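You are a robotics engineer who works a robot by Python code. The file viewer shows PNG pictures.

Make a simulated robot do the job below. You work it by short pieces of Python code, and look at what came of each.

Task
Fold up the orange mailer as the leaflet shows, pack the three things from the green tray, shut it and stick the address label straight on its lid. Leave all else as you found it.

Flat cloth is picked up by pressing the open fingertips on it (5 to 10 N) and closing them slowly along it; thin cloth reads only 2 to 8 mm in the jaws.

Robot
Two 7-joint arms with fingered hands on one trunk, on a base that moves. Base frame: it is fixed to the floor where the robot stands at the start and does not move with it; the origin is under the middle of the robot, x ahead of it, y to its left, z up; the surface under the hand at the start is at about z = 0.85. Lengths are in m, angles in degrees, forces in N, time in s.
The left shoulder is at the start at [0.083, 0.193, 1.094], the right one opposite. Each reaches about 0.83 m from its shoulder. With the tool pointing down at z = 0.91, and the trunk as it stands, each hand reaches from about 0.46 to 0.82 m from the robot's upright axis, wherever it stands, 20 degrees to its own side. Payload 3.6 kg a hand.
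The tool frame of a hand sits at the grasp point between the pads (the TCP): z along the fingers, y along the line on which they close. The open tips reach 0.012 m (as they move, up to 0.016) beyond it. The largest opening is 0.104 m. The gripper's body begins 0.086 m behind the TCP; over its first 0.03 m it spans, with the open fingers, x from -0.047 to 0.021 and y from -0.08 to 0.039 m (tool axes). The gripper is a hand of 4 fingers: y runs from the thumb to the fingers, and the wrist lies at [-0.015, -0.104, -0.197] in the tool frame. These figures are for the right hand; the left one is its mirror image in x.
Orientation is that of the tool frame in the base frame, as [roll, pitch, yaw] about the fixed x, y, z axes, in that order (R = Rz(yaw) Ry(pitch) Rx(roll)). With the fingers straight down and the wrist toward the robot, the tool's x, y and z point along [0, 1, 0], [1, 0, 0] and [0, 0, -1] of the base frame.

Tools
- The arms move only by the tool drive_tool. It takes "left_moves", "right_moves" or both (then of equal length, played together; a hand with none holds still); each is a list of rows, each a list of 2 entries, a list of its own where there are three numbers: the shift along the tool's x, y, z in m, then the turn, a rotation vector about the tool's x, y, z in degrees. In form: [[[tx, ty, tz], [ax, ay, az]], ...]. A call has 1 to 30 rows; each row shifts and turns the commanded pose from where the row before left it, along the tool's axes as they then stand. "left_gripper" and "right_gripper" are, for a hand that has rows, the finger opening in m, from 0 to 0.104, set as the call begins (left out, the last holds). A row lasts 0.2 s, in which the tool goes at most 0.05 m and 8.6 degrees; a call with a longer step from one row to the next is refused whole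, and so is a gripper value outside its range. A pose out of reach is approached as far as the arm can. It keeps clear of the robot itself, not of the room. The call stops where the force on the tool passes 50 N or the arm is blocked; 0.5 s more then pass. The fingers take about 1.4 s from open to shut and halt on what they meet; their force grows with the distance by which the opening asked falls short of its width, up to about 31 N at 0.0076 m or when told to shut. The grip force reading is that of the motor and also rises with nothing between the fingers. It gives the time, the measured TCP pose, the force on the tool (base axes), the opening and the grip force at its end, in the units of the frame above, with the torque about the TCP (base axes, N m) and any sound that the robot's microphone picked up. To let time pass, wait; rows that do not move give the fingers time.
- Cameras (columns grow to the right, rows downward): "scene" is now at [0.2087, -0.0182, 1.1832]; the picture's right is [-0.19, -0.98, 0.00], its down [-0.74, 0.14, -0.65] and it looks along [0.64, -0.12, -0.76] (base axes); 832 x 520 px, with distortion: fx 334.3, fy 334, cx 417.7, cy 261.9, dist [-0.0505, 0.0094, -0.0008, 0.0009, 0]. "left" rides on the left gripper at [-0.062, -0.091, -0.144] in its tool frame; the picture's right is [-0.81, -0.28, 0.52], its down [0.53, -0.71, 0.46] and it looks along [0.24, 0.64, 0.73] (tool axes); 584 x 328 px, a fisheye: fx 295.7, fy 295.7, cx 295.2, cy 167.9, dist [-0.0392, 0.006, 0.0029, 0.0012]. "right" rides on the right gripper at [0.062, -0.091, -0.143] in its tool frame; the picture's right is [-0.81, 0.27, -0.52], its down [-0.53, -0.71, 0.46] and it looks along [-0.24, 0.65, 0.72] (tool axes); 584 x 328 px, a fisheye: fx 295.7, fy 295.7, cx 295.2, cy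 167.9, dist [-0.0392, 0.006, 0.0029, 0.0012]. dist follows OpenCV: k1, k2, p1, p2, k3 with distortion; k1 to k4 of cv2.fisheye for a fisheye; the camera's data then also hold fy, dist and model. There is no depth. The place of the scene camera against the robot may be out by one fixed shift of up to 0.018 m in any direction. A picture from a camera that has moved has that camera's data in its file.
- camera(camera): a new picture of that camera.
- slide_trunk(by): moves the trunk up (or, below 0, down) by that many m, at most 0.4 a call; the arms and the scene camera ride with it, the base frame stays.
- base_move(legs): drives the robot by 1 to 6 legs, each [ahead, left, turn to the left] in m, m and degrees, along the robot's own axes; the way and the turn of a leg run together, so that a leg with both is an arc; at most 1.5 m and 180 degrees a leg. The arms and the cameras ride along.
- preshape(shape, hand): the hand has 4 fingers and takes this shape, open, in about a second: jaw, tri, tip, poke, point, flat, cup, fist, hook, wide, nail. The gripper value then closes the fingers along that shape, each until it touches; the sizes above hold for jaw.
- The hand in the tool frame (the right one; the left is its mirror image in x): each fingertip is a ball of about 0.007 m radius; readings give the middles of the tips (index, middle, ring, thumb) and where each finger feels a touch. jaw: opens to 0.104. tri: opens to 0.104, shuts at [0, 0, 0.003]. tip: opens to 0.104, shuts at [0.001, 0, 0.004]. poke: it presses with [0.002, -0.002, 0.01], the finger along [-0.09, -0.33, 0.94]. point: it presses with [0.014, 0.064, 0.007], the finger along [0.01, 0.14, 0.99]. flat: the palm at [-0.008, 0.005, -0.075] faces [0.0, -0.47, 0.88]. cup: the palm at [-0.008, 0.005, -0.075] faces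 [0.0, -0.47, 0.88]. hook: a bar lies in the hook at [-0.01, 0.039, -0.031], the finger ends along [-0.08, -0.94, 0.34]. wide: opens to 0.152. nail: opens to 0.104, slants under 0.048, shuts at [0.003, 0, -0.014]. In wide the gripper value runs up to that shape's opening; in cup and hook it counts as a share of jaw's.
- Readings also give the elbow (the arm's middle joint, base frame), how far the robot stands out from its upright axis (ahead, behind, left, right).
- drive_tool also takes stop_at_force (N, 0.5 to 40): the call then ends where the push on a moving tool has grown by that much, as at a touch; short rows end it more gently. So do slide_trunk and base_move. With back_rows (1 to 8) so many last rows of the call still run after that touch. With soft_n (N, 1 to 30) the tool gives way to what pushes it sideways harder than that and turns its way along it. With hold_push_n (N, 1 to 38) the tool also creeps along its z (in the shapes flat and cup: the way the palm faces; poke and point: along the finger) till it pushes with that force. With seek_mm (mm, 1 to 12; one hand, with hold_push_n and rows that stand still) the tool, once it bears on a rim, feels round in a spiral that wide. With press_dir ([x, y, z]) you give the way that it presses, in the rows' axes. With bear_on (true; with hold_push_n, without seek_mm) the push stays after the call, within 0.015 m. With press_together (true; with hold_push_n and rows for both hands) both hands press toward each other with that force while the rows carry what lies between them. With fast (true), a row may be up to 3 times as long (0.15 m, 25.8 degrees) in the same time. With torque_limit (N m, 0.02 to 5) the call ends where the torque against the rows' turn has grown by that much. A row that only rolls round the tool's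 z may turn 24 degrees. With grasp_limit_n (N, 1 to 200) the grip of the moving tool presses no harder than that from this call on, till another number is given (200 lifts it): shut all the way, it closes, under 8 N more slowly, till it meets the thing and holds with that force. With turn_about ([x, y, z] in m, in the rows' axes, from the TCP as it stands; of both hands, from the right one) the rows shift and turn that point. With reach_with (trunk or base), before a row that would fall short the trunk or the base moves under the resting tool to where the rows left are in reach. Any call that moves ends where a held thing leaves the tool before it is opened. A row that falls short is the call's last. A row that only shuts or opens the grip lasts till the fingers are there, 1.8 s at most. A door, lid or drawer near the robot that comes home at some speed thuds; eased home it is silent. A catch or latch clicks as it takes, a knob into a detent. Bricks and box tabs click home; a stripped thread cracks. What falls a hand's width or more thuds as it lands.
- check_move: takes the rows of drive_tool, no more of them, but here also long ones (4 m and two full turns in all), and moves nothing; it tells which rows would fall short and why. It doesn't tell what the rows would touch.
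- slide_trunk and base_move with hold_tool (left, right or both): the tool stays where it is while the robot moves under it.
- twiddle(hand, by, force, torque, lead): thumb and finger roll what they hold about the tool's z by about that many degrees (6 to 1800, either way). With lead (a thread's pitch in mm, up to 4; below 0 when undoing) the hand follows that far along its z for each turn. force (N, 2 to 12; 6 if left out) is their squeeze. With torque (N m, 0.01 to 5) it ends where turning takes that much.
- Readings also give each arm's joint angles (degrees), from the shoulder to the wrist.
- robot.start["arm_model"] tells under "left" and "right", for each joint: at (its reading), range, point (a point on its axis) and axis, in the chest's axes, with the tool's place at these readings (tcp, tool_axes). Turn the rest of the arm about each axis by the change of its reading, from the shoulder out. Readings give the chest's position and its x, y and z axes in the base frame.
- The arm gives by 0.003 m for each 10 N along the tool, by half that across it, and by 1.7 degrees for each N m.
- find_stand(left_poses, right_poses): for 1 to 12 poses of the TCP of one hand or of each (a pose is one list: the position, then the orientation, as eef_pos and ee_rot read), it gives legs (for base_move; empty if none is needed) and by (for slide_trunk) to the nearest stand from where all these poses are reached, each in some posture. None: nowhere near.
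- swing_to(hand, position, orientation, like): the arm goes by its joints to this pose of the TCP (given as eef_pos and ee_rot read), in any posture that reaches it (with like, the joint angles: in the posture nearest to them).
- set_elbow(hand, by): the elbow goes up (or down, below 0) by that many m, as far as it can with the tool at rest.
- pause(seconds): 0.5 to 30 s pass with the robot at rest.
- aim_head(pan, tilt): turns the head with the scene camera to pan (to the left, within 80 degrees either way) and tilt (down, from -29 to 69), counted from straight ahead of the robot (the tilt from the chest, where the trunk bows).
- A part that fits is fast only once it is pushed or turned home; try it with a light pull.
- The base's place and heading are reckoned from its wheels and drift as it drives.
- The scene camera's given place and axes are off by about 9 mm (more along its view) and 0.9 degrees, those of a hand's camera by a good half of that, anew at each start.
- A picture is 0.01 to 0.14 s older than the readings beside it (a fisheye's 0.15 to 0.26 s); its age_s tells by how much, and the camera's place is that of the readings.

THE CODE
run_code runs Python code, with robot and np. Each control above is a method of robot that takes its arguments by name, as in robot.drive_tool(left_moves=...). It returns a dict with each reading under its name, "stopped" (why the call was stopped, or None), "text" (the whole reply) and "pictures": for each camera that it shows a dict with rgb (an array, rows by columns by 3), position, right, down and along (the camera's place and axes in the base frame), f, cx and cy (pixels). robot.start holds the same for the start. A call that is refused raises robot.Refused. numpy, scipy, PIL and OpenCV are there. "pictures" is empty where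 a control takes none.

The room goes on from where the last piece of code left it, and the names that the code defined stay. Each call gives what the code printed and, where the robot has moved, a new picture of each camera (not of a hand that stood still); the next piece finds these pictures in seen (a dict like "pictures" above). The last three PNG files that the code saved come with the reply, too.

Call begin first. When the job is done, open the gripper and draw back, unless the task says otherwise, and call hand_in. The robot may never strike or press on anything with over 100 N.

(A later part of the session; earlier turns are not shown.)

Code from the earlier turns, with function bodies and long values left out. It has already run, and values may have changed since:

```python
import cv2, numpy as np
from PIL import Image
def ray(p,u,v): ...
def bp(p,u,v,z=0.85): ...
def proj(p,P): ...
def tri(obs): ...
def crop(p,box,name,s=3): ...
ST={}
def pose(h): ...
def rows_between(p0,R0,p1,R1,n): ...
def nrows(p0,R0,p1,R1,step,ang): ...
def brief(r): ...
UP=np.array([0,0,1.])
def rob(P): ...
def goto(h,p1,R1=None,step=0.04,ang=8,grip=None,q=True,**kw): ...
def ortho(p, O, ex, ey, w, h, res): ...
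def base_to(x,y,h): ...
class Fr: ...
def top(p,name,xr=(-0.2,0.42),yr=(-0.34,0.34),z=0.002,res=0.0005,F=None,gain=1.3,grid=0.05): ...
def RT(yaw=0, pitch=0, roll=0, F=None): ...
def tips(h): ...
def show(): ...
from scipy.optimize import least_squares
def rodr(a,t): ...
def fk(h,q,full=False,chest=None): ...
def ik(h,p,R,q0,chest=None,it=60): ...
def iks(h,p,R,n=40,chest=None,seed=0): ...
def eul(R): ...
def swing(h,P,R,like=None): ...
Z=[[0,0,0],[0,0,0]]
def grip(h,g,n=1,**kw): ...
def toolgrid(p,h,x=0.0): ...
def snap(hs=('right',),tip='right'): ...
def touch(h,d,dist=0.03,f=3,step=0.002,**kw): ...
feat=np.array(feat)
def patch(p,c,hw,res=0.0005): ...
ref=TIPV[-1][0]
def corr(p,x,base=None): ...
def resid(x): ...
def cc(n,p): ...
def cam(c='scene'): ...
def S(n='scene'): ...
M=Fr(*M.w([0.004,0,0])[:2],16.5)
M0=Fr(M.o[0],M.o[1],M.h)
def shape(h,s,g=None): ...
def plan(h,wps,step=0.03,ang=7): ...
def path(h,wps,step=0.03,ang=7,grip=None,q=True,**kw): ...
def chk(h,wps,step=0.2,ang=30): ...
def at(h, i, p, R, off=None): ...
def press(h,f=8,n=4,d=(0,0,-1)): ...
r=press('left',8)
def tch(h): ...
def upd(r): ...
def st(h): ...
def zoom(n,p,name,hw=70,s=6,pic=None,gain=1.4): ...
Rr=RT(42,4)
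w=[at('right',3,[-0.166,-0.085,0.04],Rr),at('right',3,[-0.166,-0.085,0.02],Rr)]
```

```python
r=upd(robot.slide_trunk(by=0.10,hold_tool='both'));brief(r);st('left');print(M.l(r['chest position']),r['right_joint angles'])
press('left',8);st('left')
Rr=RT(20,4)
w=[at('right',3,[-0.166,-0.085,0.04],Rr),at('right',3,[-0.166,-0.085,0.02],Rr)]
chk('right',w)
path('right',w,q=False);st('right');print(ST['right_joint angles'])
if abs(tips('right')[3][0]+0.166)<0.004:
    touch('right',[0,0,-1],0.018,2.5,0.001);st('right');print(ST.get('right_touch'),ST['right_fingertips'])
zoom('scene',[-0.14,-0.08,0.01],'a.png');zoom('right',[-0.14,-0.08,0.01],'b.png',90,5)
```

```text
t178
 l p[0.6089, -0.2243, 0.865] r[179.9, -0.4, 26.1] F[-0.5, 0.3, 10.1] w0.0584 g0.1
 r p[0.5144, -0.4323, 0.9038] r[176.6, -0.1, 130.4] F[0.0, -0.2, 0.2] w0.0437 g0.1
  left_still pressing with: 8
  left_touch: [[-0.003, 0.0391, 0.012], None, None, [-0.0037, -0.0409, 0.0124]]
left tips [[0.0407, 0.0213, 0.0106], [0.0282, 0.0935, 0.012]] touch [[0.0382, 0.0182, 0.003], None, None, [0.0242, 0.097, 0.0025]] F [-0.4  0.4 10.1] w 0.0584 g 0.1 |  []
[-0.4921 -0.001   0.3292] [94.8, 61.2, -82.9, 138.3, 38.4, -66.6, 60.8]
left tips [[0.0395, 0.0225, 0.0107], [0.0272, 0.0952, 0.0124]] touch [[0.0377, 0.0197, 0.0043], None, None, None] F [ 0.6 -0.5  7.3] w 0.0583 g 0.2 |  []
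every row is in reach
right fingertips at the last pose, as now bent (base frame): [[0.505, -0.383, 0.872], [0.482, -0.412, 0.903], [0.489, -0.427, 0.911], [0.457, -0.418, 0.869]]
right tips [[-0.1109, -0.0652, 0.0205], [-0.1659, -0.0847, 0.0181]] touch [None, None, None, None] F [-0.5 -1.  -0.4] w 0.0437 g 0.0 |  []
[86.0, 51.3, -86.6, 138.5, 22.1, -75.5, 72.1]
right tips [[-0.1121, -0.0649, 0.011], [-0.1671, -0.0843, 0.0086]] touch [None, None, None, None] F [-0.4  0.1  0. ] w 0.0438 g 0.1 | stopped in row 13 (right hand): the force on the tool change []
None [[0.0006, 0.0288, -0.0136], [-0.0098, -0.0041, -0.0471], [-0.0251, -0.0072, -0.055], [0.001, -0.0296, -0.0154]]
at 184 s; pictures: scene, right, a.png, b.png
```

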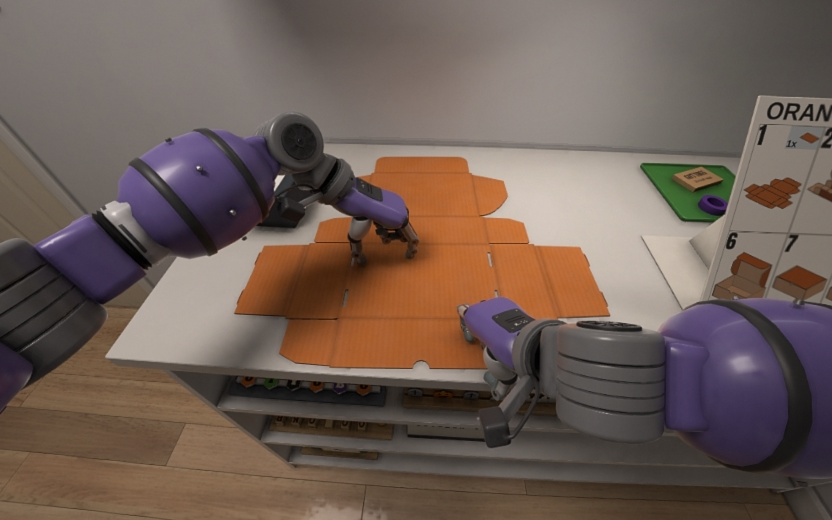

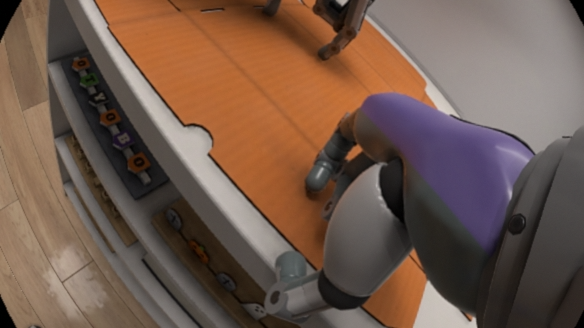

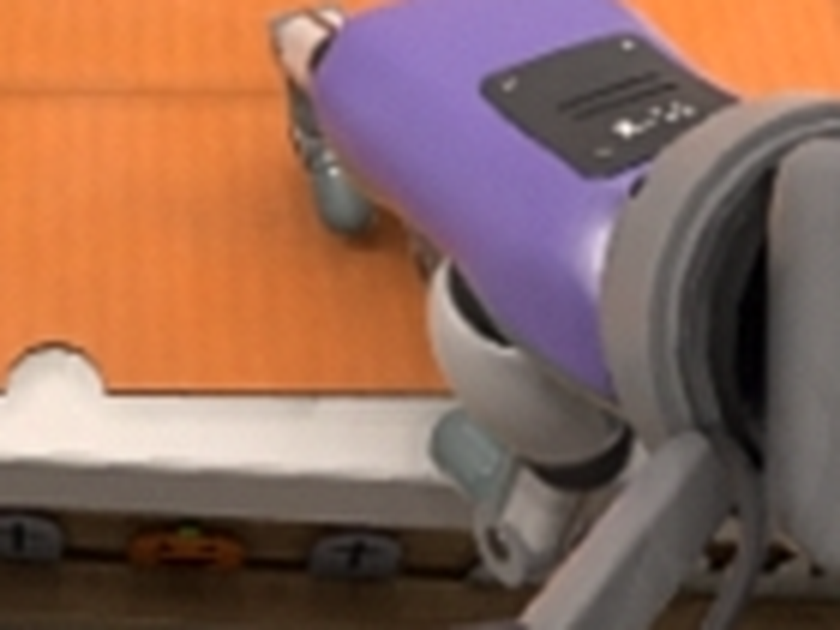

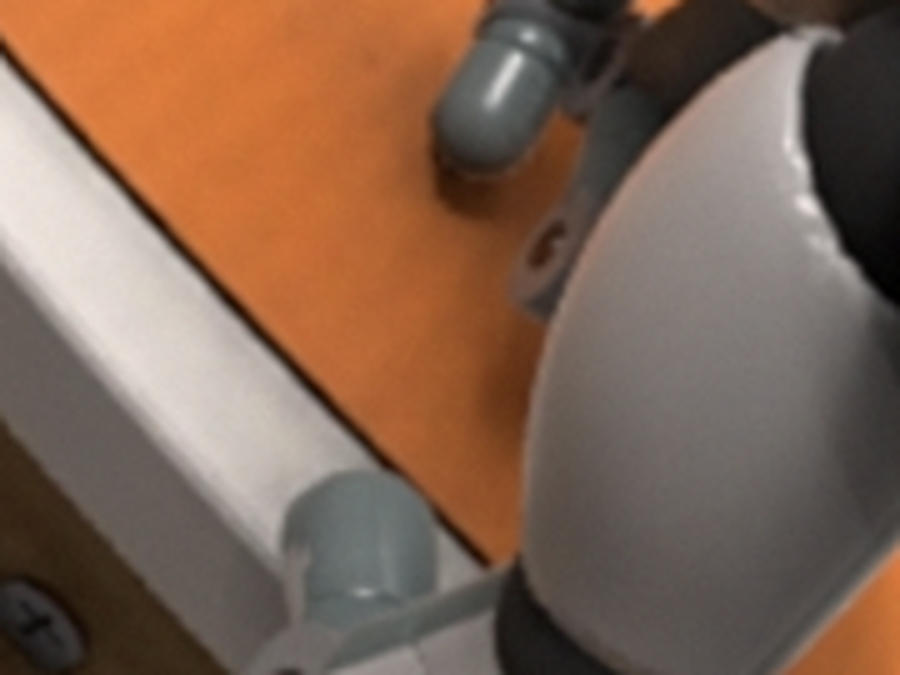

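```python
def slide(h,d,f=2,step=0.002,R=None,**kw):
    p0,R0=pose(h); d=np.array(d,float); n=max(1,int(np.ceil(np.linalg.norm(d)/step)))
    rows=rows_between(p0,R0,p0+M.v(d),R0,n) if np.linalg.norm(d)>0 else [Z]*5
    return upd(robot.drive_tool(**{h+'_moves':rows},hold_push_n=f,press_dir=[float(a) for a in R0.inv().apply([0,0,-1])],**kw))
Rr=RT(15,10)
path('right',[at('right',3,[-0.165,-0.085,0.011],Rr)],q=False);st('right')
slide('right',[0,0,0],2.5);st('right');print(ST.get('right_touch'))
for i in range(3):
    slide('right',[0.005,0,0],2.5,0.001);st('right');print(ST.get('right_touch'))
zoom('scene',[-0.14,-0.08,0.01],'a.png');zoom('right',[-0.14,-0.08,0.01],'b.png',90,5)
```

```text
right tips [[-0.1096, -0.071, 0.0185], [-0.1655, -0.0858, 0.0104]] touch [None, None, None, None] F [0.5 0.4 0.3] w 0.0438 g 0.2 |  []
right tips [[-0.1101, -0.0716, 0.0172], [-0.1649, -0.0863, 0.0084]] touch [None, None, None, [-0.1657, -0.0901, 0.0001]] F [-0.3 -0.4  1.8] w 0.0438 g 0.0 |  []
[None, None, None, [-0.0027, -0.0317, -0.0065]]
right tips [[-0.1047, -0.0706, 0.0169], [-0.1626, -0.0848, 0.0083]] touch [None, None, None, [-0.1621, -0.0902, 0.0006]] F [-1.  -0.5  3.1] w 0.0442 g 0.1 |  []
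[None, None, None, [-0.0031, -0.0336, -0.0076]]
right tips [[-0.0988, -0.0708, 0.0163], [-0.1546, -0.0857, 0.007]] touch [None, None, None, [-0.1506, -0.0873, 0.0005]] F [-3.5 -0.5  2.2] w 0.0438 g 0.2 |  []
[None, None, None, [-0.0017, -0.0275, -0.0073]]
right tips [[-0.0937, -0.0719, 0.0175], [-0.1495, -0.0868, 0.0083]] touch [None, None, None, [-0.1466, -0.0898, 0.0005]] F [-5.  -1.   3.4] w 0.0438 g 0.1 |  []
[None, None, None, [-0.0028, -0.029, -0.0063]]
at 191 s; pictures: scene, right, left, a.png, b.png
```

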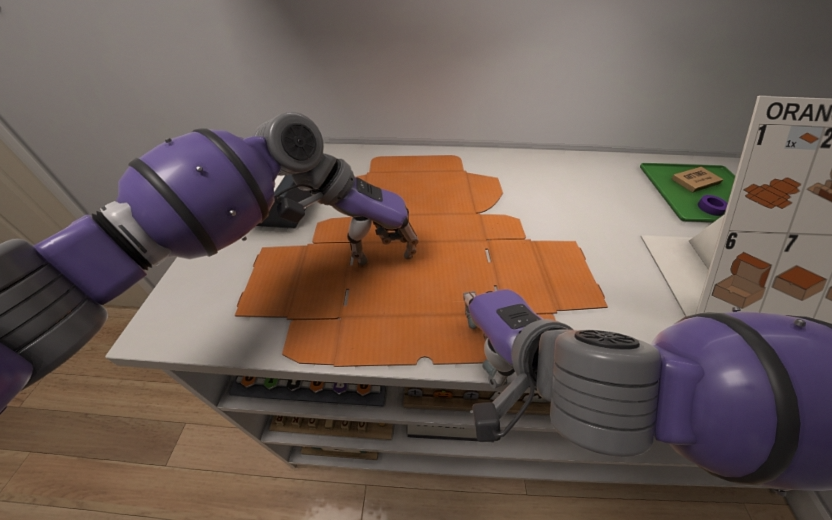

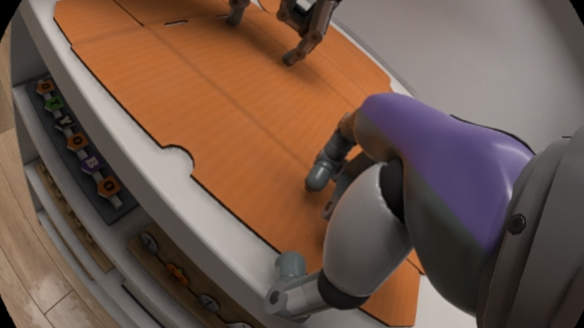

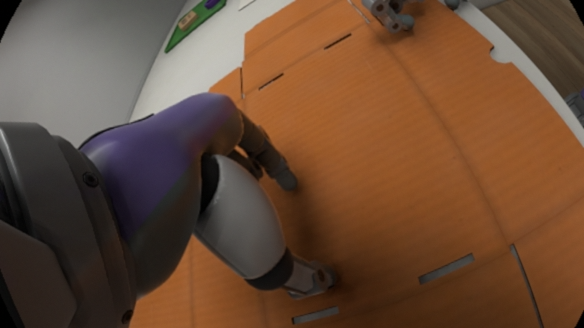

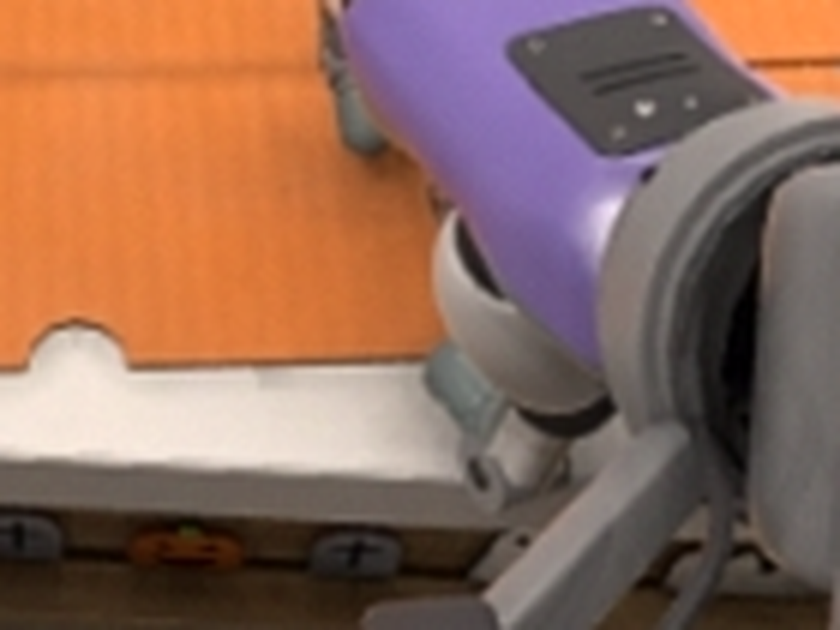

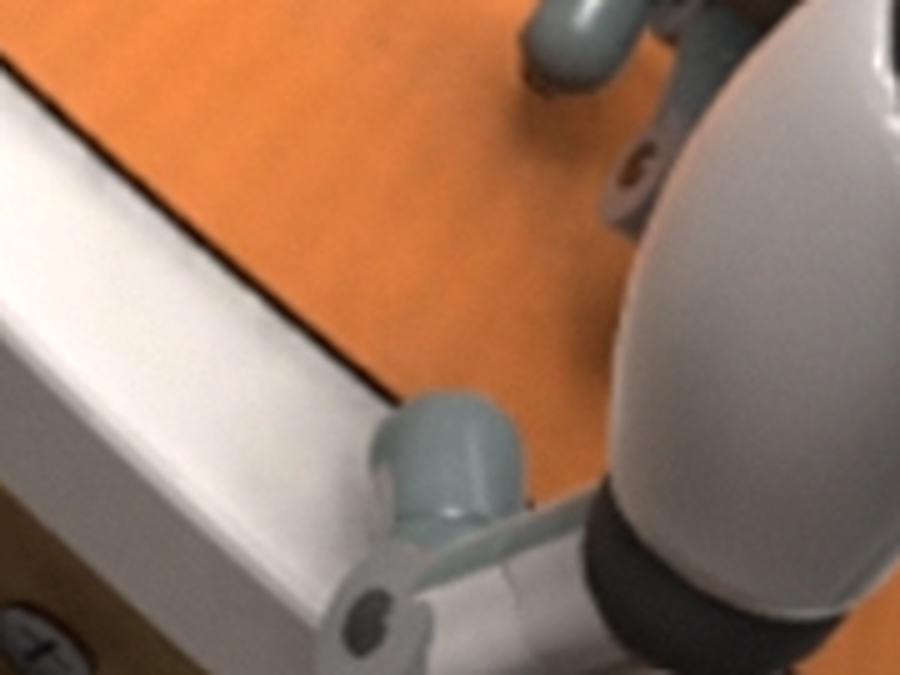

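```python
def rel(h,d,step=0.004,R=None,**kw):
    p0,R0=pose(h); return path(h,[(p0+M.v(d),R)],step=step,q=False,**kw)
rel('right',[0.003,0,0.008],0.001);st('right');print(ST.get('right_touch'))
zoom('scene',[-0.14,-0.08,0.01],'a.png');zoom('right',[-0.14,-0.08,0.01],'b.png',90,5)
```

```text
right tips [[-0.0894, -0.0698, 0.0229], [-0.1453, -0.0847, 0.0137]] touch [None, None, None, None] F [ 0.4 -0.5 -0.5] w 0.0438 g 0.0 |  []
None
at 193 s; pictures: scene, right, a.png, b.png
```

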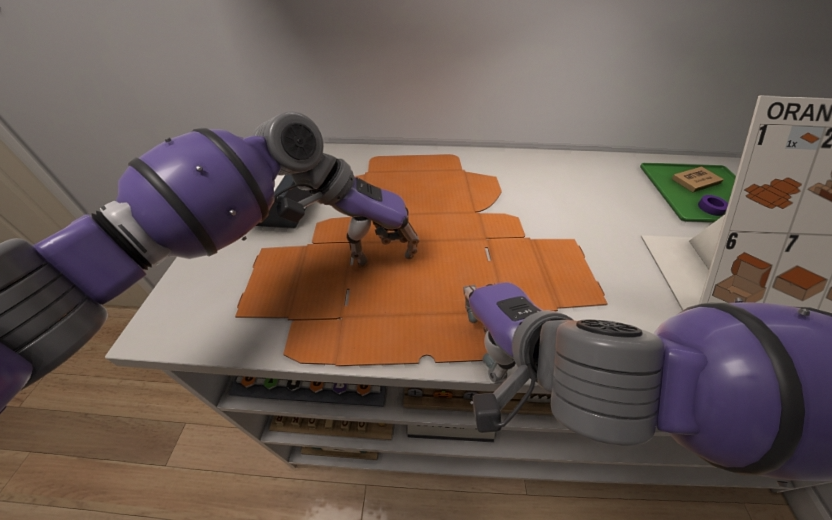

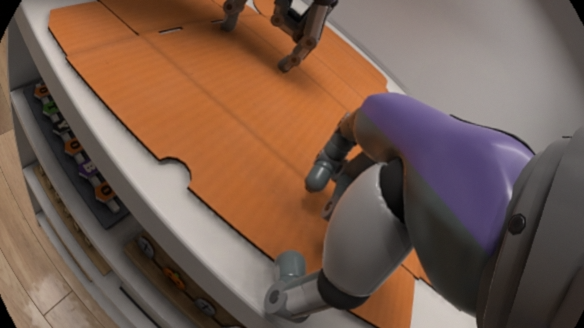

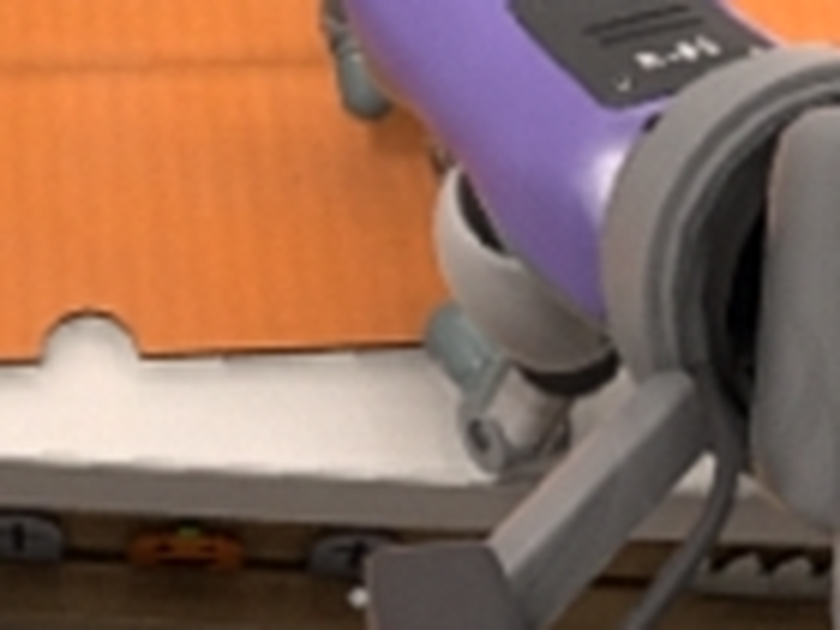

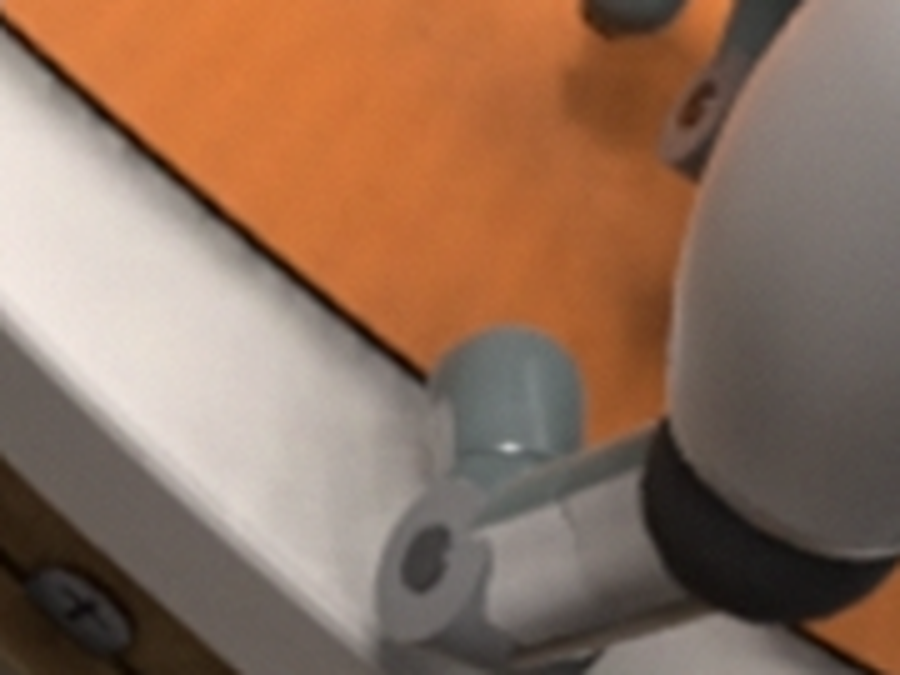

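```python
rel('right',[0.005,0,0.012],0.002);st('right');print(ST.get('right_touch'))
zoom('scene',[-0.14,-0.08,0.01],'a.png');zoom('right',[-0.14,-0.08,0.01],'b.png',90,5)
```

```text
right tips [[-0.0819, -0.0722, 0.0356], [-0.1377, -0.0869, 0.0264]] touch [None, None, None, None] F [-0.6 -0.7  0.8] w 0.0438 g 0.0 |  []
None
at 195 s; pictures: scene, right, a.png, b.png
```

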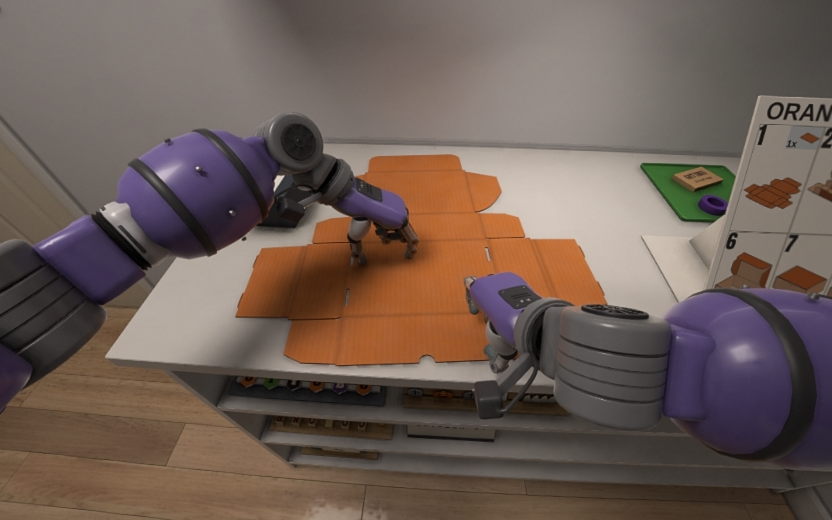

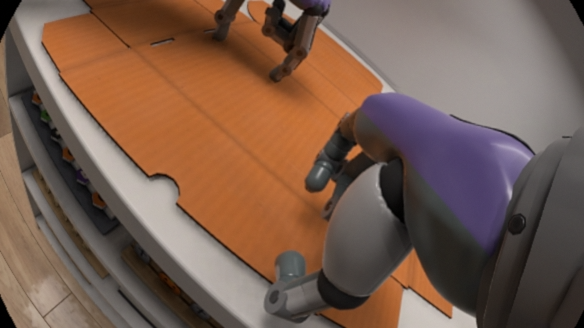

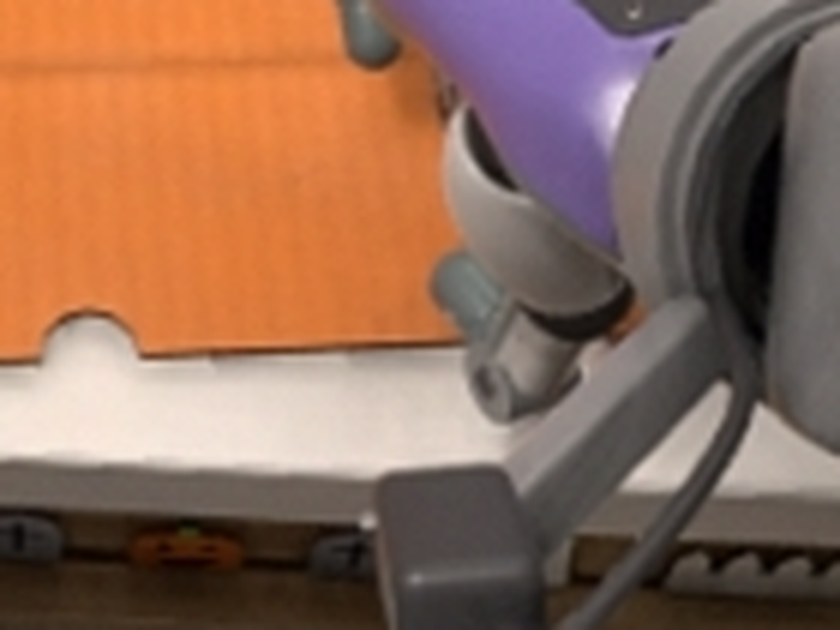

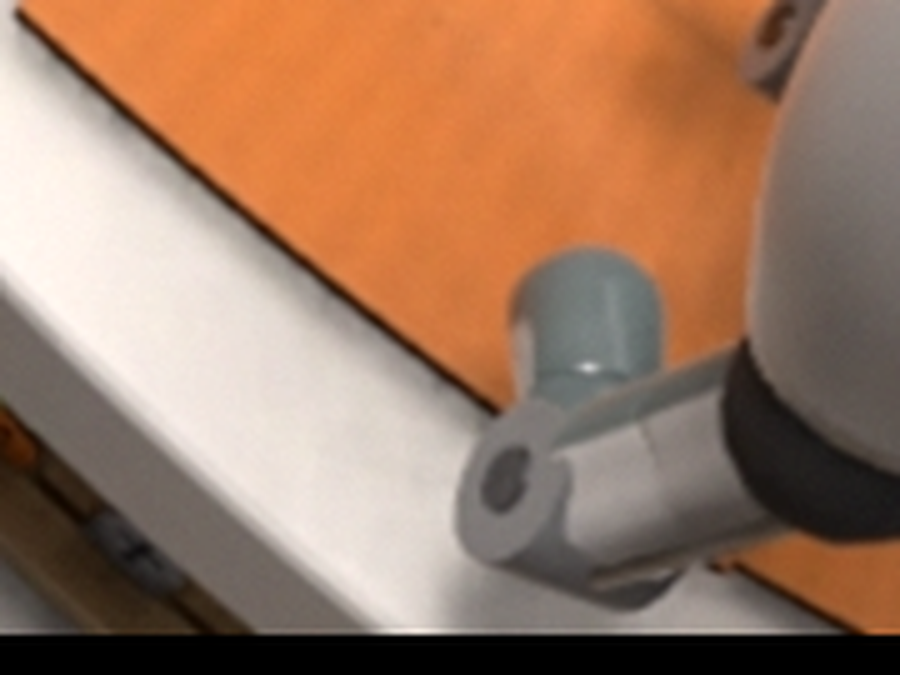

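```python
REF=cc('scene',ref)
def patchF(p,F,c,hw,res=0.0005,z=0.002):
    im=ortho(p,F.w([c[0]+hw,c[1]+hw,z]),F.v([0,-1,0]),F.v([-1,0,0]),2*hw+res/2,2*hw+res/2,res).astype(np.float32)
    return cv2.GaussianBlur((im[...,0]-im[...,2])/(im.sum(2)+20),(0,0),2)
TPL=[patchF(REF,M0,c,0.022) for c in feat]
def locate(p=None,use=None,set_=True,sr=0.02,thr=0.9):
    global M
    p=p or cam()
    for it in range(2):
        A=[];B=[]
        for j,c in enumerate(feat):
            if use is not None and j not in use: continue
            Rr_=cv2.matchTemplate(patchF(p,M,c,0.022+sr),TPL[j],cv2.TM_CCOEFF_NORMED); _,mx,_,loc=cv2.minMaxLoc(Rr_)
            if mx<(thr if abs(abs(c[0])-0.04)>1e-6 else 0.75): continue
            d=(np.array(loc)-(Rr_.shape[0]-1)/2)*0.0005
            A.append(c);B.append([c[0]-d[1],c[1]-d[0]])
        A=np.array(A);B=np.array(B)
        if len(A)<2: print('locate failed');return
        f=lambda x:(A@np.array([[np.cos(x[2]),np.sin(x[2])],[-np.sin(x[2]),np.cos(x[2])]])+x[:2]-B).ravel()
        s=least_squares(f,[0,0,0],loss='cauchy',f_scale=0.001)
        N=Fr(*M.w([s.x[0],s.x[1],0])[:2],M.h+np.degrees(s.x[2]))
        M=N
    print('box in M0',M0.l(M.o)[:2],round(M.h-M0.h,2),'n',len(A),'res',np.abs(s.fun).round(4).max(),np.median(np.abs(s.fun)).round(4))
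locate()
rel('right',[0,-0.03,0.06],0.03)
slide('left',M.R.inv().apply(M0.v([-0.042,0,0])),8,0.004); st('left')
M=Fr(*(M.o+M0.v([-0.042,0,0]))[:2],M.h); locate()
```

```text
box in M0 [ 0.0074 -0.0006] 2.71 n 17 res 0.0017 0.0002
left tips [[-0.0065, 0.0221, 0.0102], [-0.0173, 0.0965, 0.0122]] touch [[-0.0082, 0.0188, 0.0029], None, None, [-0.0202, 0.0994, 0.0037]] F [ 4.7 -0.5  8.3] w 0.0591 g 0.1 |  []
locate failed
at 200 s; pictures: scene, right, left
```

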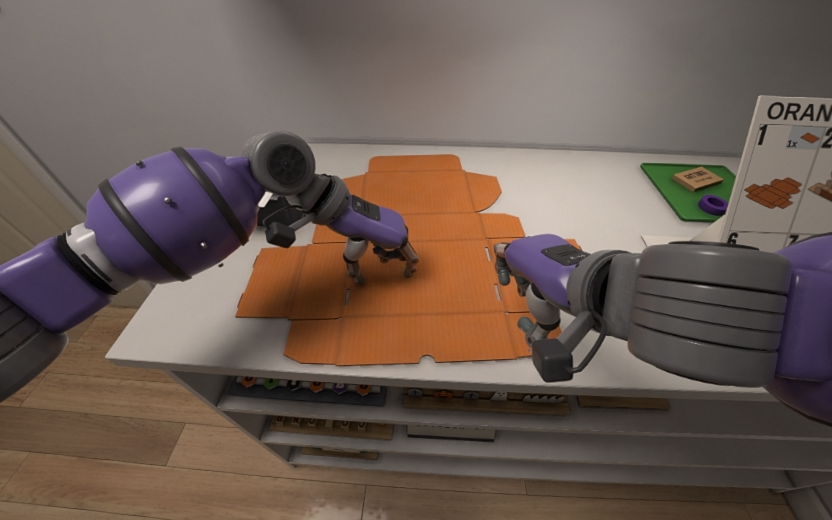

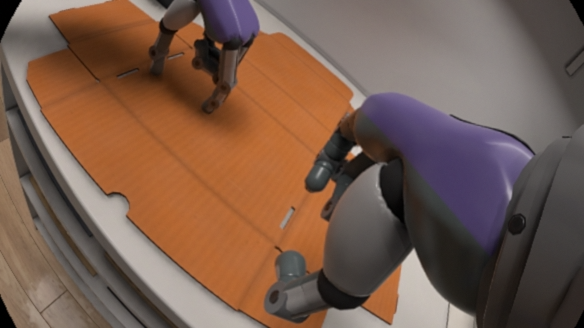

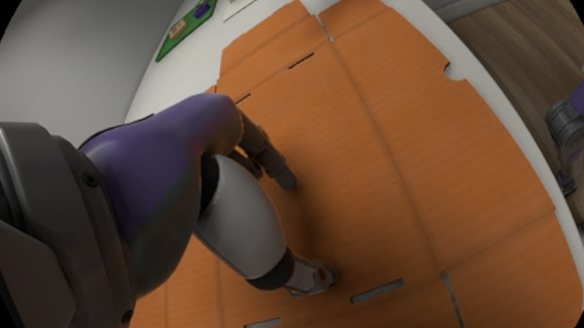

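```python
M=Fr(*(M.o+M0.v([0.042,0,0]))[:2],M.h); locate()
rel('left',[0,0,0.03],0.03); goto('left',M.w([0.0,0.2,0.15]),RT(-60),q=False)
path('right',[(M.w([-0.08,-0.08,0.2]),RT(70)),(M.w([-0.12,0.0,0.27]),RT(90))]);show()
r=robot.aim_head(pan=0,tilt=33)
tiles=[]
for g in (0.064,0.056,0.05,0.044,0.03,0.015):
    grip('right',g,3); a=cam(); P,R=pose('right'); a['rgb']=np.clip(a['rgb']*1.8,0,255).astype(np.uint8)
    res=0.0002; im=ortho(a,P+R.apply([0,0.07,-0.04]),R.apply([0,-1,0]),R.apply([0,0,1]),0.14,0.06,res)
    for t in np.array(ST['right_fingertips'])[[0,3]]: cv2.circle(im,(int((0.07-t[1])/res),int((t[2]+0.04)/res)),35,(0,255,0),1)
    cv2.putText(im,str(g),(5,20),0,0.7,(255,0,0),2);tiles.append(im);print(g,ST['right_fingertips'][0],ST['right_fingertips'][3])
Image.fromarray(np.vstack([np.hstack(tiles[i:i+2]) for i in (0,2,4)])).save('a.png')
```

```text
box in M0 [ 0.0073 -0.0005] 2.75 n 14 res 0.0201 0.0001
t206
 l p[0.532, -0.1005, 1.0012] r[-179.8, 0.2, 49.1] F[1.2, -0.6, 0.0] w0.0592 g0.1
 r p[0.484, -0.3295, 1.1196] r[-179.9, 0.2, -161.1] F[0.2, -0.4, -0.2] w0.0438 g0.1
  right joints allow a turn about the tool's z of: [210.0, -140.0]
left tip M [-0.0017  0.1986  0.1512] z [-0.  0. -1.] y [ 0.5  -0.87 -0.  ] q [96.9, 54.5, -55.3, 96.9, 92.6, -73.9, -20.7] elb [-0.27  0.45  0.26]
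right nail M [-0.1226 -0.0018  0.2696] z [ 0. -0. -1.] y [ 0.01  1.   -0.  ] q [122.0, 36.3, -67.5, 105.3, 112.3, -77.9, -18.9] elb [-0.23 -0.34  0.35]
0.064 [-0.0008, 0.0393, -0.0014] [-0.0002, -0.0396, -0.0025]
0.056 [-0.0002, 0.0355, -0.0089] [-0.0005, -0.0361, -0.0084]
0.05 [0.0011, 0.0319, -0.012] [0.0005, -0.0313, -0.0136]
0.044 [0.0007, 0.0293, -0.0141] [0.0008, -0.0298, -0.0149]
0.03 [0.0021, 0.0222, -0.0135] [0.0018, -0.0226, -0.0149]
0.015 [0.0026, 0.0144, -0.0146] [0.0031, -0.0148, -0.0154]
at 215 s; pictures: scene, right, left, a.png
```

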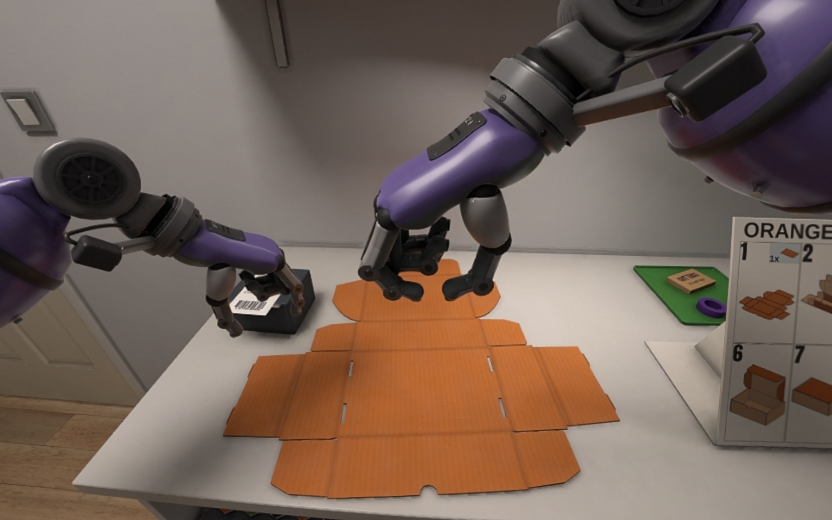

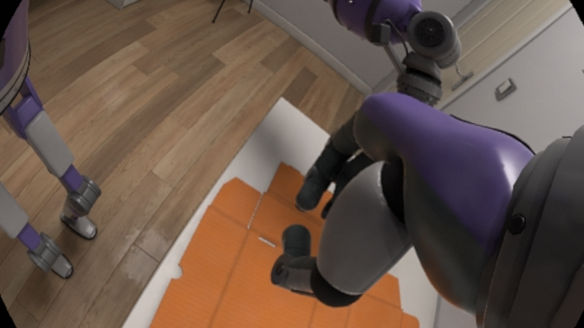

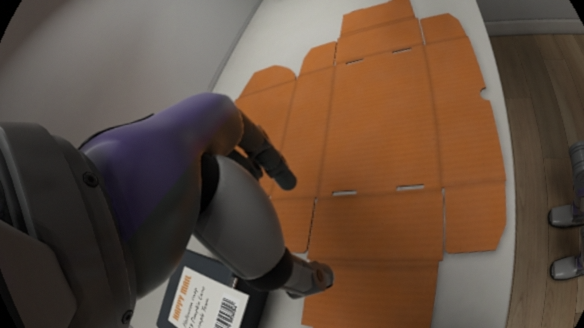

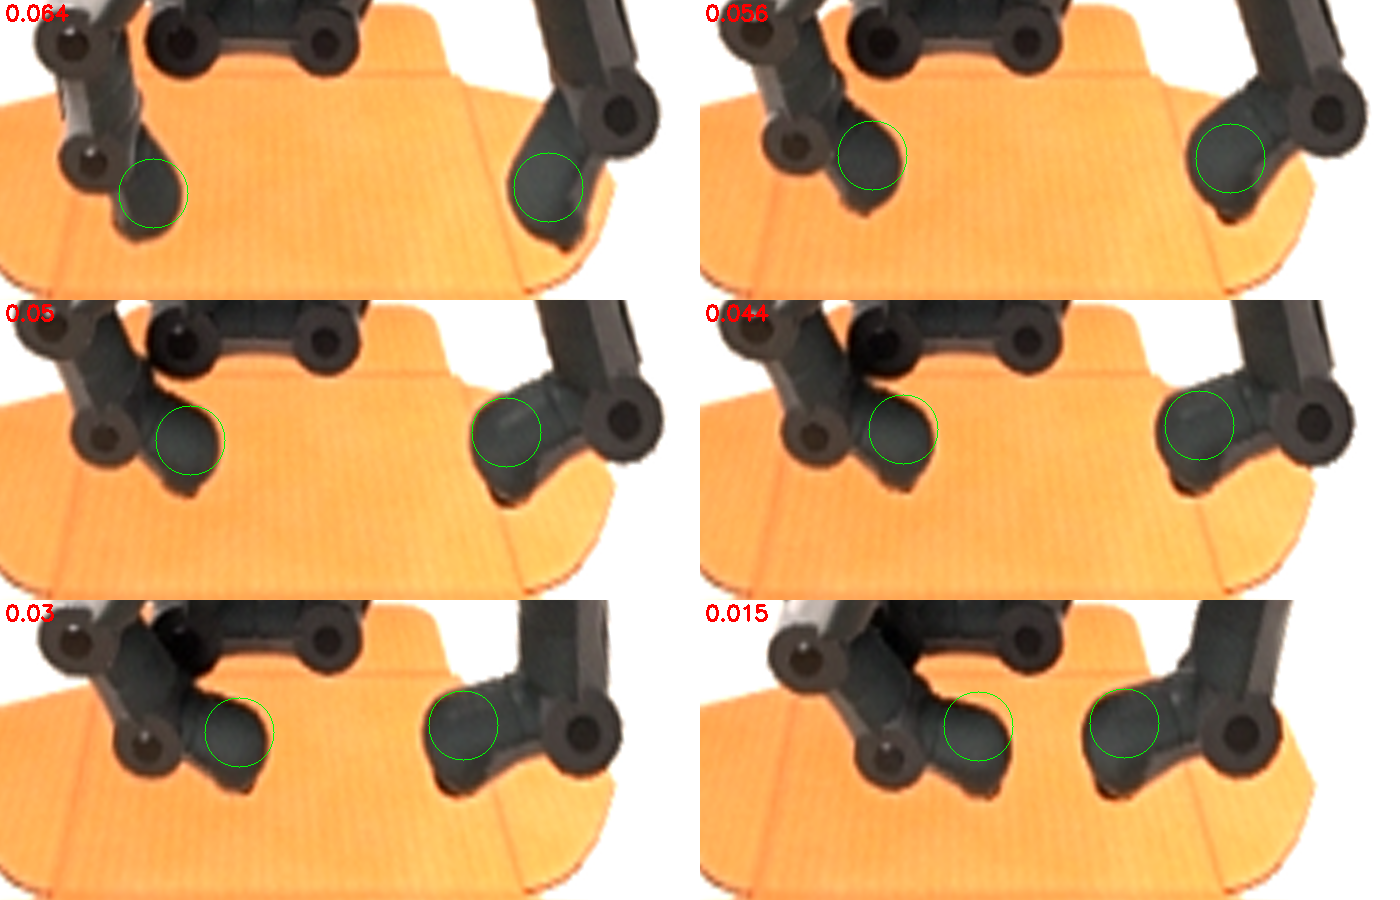

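```python
def both(wl,wr,step=0.03,ang=7,q=False,**kw):
    # lists of equal length of (P,R)
    pl,Rl=pose('left');pr,Rr_=pose('right');L=[];Rw=[]
    for (P1,R1),(P2,R2) in zip(wl,wr):
        R1=Rl if R1 is None else R1; R2=Rr_ if R2 is None else R2
        n=max(nrows(pl,Rl,P1,R1,step,ang),nrows(pr,Rr_,P2,R2,step,ang))
        L+=rows_between(pl,Rl,P1,R1,n);Rw+=rows_between(pr,Rr_,P2,R2,n);pl,Rl,pr,Rr_=P1,R1,P2,R2
    for i in range(0,len(L),30):
        r=upd(robot.drive_tool(left_moves=L[i:i+30],right_moves=Rw[i:i+30],**kw))
        if r['stopped'] or any('out of reach' in k for k in r): break
    if q: brief(r)
    return r
robot.aim_head(pan=0,tilt=52)
goto('right',M.w([-0.03,-0.18,0.15]),RT(50),q=False)
shape('right','point');shape('left','point')
Rl,Rr=RT(-45,6),RT(45,6)
both([at('left',0,[0.05,0.085,0.06],Rl),at('left',0,[0.05,0.085,0.016],Rl)],[at('right',0,[0.05,-0.085,0.06],Rr),at('right',0,[0.05,-0.085,0.016],Rr)])
for h in ('left','right'):
    touch(h,[0,0,-1],0.012,2.5,0.001);st(h)
N=Fr(*M0.w([-0.048,0.0,0])[:2],M0.h-1.0)
def dragto(N,f=5):
    wl=[];wr=[]
    for h,w in (('left',wl),('right',wr)):
        t=tips(h)[0]; p,R=pose(h); w.append((p+N.w(t)-M.w(t),R))
    return both(wl,wr,step=0.004,hold_push_n=f)
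dragto(N);st('left');st('right')
M=N;locate(sr=0.04)
```

```text
left tips [[0.0516, 0.087, 0.0081], [0.025, 0.1096, 0.0317]] touch [[0.0519, 0.0878, 0.0017], None, None, None] F [-0.5  0.3  2.1] w 0.0001 g 0.1 | stopped in row 9 (left hand): the force on the tool changed  []
right tips [[0.0518, -0.0845, 0.0086], [0.0236, -0.1067, 0.03]] touch [[0.0514, -0.084, 0.0034], None, None, None] F [-0.8  1.   2.1] w 0.0959 g 0.0 |  []
left tips [[0.0049, 0.0864, 0.0075], [-0.0223, 0.1084, 0.0307]] touch [[0.0042, 0.0865, 0.0034], None, None, None] F [ 2.9 -0.1  6.5] w 0.0 g 0.1 |  []
right tips [[-0.0071, -0.0863, 0.0066], [-0.0351, -0.1063, 0.0297]] touch [[-0.0068, -0.0848, 0.0018], None, None, None] F [2.9 0.3 7.5] w 0.0959 g 0.0 |  []
box in M0 [-0.005  -0.0011] 2.39 n 15 res 0.0113 0.0005
at 232 s; pictures: scene, right, left
```

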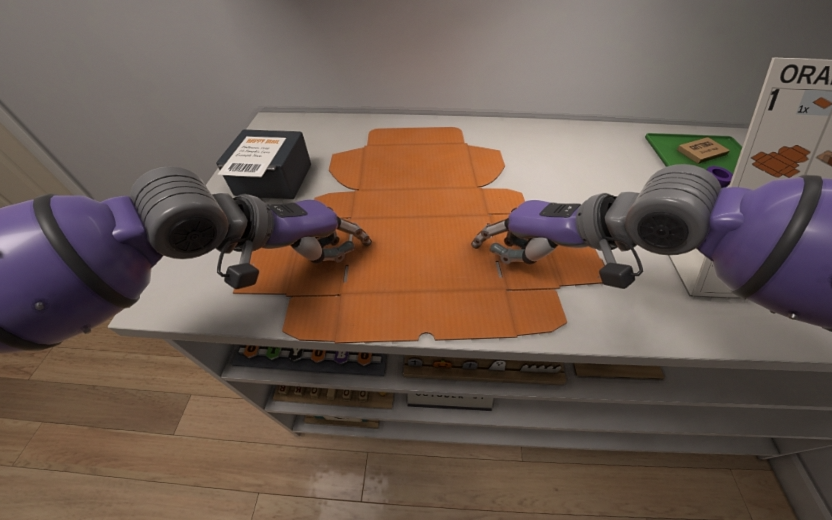

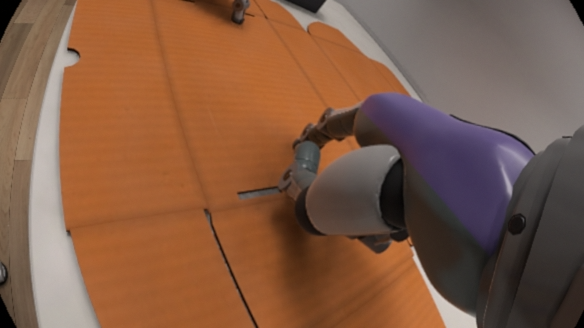

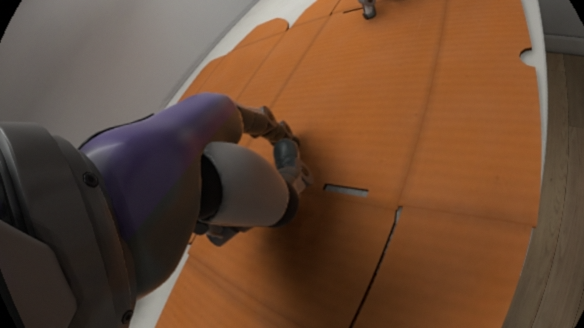

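```python
def up2(dz=0.04):
    return both([(pose('left')[0]+UP*dz,None)],[(pose('right')[0]+UP*dz,None)])
up2(0.05)
shape('right','flat');shape('left','flat')
Rl,Rr=RT(-35,3),RT(35,3)
both([at('left',1,[0.055,0.075,0.05],Rl),at('left',1,[0.055,0.075,0.018],Rl)],[at('right',1,[0.055,-0.075,0.05],Rr),at('right',1,[0.055,-0.075,0.018],Rr)])
for h in ('left','right'):
    touch(h,[0,0,-1],0.014,2.5,0.001);st(h);print(tips(h)[1])
def dragto(N,f=5,i=1):
    wl=[];wr=[]
    for h,w in (('left',wl),('right',wr)):
        t=tips(h)[i]; p,R=pose(h); w.append((p+N.w(t)-M.w(t),R))
    return both(wl,wr,step=0.004,hold_push_n=f,press_dir=[float(a) for a in pose('right')[1].inv().apply([0,0,-1])])
N=Fr(*M0.w([-0.048,0.0,0])[:2],M0.h-1.0)
dragto(N,4);st('left');st('right')
Mold=M;M=Fr(*((N.o+M.o)/2)[:2],(N.h+M.h)/2);locate(sr=0.04)
```

```text
left tips [[0.0377, 0.0596, 0.0188], [-0.0125, 0.0592, 0.04]] touch [None, None, None, None] F [0.5 0.  0.3] w 0.096 g 0.1 |  []
[0.0581 0.0718 0.0123]
right tips [[0.0349, -0.0642, 0.013], [-0.0153, -0.0641, 0.0325]] touch [None, [0.0568, -0.0763, 0.0025], None, None] F [-0.6 -0.3  0.7] w 0.0001 g 0.0 | stopped in row 13 (right hand): the force on the tool change []
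[ 0.0559 -0.0762  0.009 ]
left tips [[0.0022, 0.0563, 0.0123], [-0.0483, 0.0558, 0.0327]] touch [None, [0.0225, 0.0676, 0.0035], None, None] F [ 1.5 -1.4  3.9] w 0.096 g 0.0 |  []
right tips [[-0.0115, -0.0642, 0.0126], [-0.0619, -0.0641, 0.0318]] touch [None, [0.0099, -0.0764, 0.0034], None, None] F [ 1.3 -0.   4.7] w 0.0001 g 0.1 |  []
box in M0 [-0.0118 -0.0016] 2.3 n 15 res 0.0298 0.0002
at 245 s; pictures: scene, right, left
```

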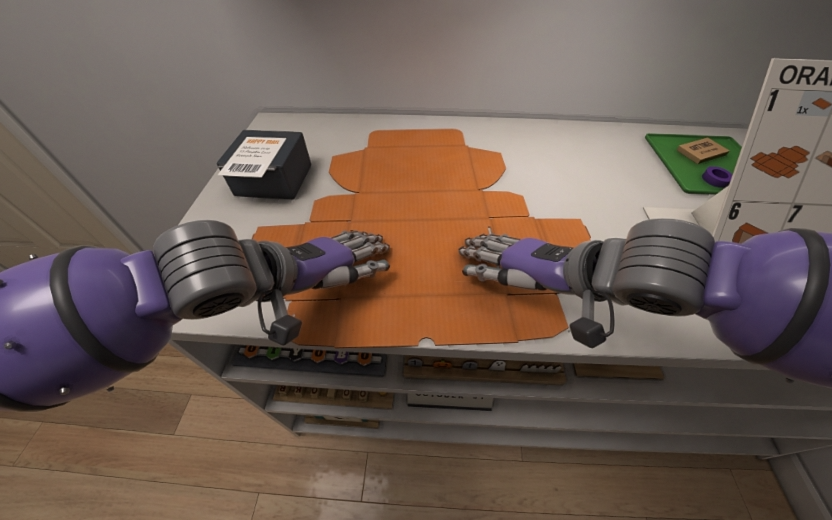

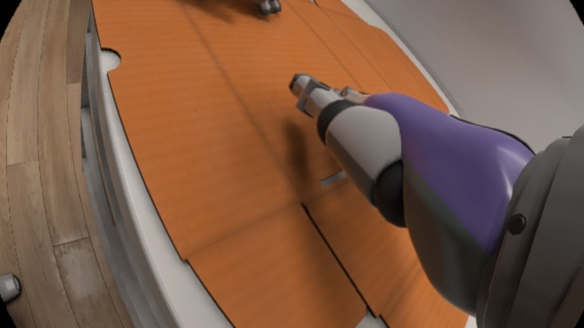

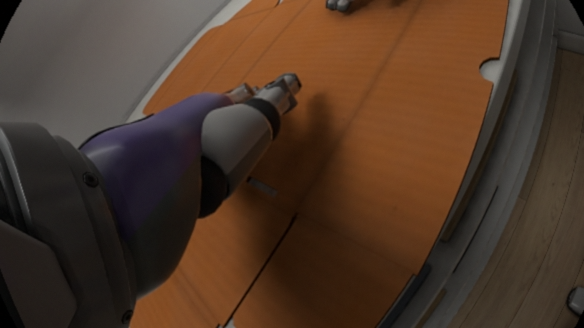

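```python
up2(0.06)
both([(M.w([0.0,0.19,0.08]),RT(-20,-12))],[(M.w([0.0,-0.2,0.08]),RT(20,-12))])
shape('right','nail');shape('left','nail')
upd(robot.drive_tool(left_moves=[Z]*3,right_moves=[Z]*3,left_gripper=0.046,right_gripper=0.046))
Rl,Rr=RT(-20,-12),RT(20,-12)
both([at('left',0,[0.084,0.212,0.05],Rl),at('left',0,[0.084,0.212,0.017],Rl)],[at('right',0,[0.084,-0.215,0.05],Rr),at('right',0,[0.084,-0.215,0.017],Rr)])
for h in ('left','right'):
    touch(h,[0,0,-1],0.014,2.5,0.001);st(h)
zoom('left',[0.08,0.212,0.01],'a.png',90,5);zoom('right',[0.08,-0.212,0.01],'b.png',90,5)
```

```text
left tips [[0.0833, 0.2118, 0.0074], [0.027, 0.2338, 0.021]] touch [[0.0868, 0.209, 0.0006], None, None, None] F [-1.1  0.3  1.7] w 0.0458 g 0.1 | stopped in row 13 (left hand): the force on the tool changed []
right tips [[0.0864, -0.2178, 0.0081], [0.0315, -0.238, 0.0213]] touch [[0.0895, -0.2132, 0.0006], None, None, None] F [-0.2  0.3  0.3] w 0.0479 g 0.1 | stopped in row 13 (right hand): the force on the tool change []
at 258 s; pictures: scene, right, left, a.png, b.png
```

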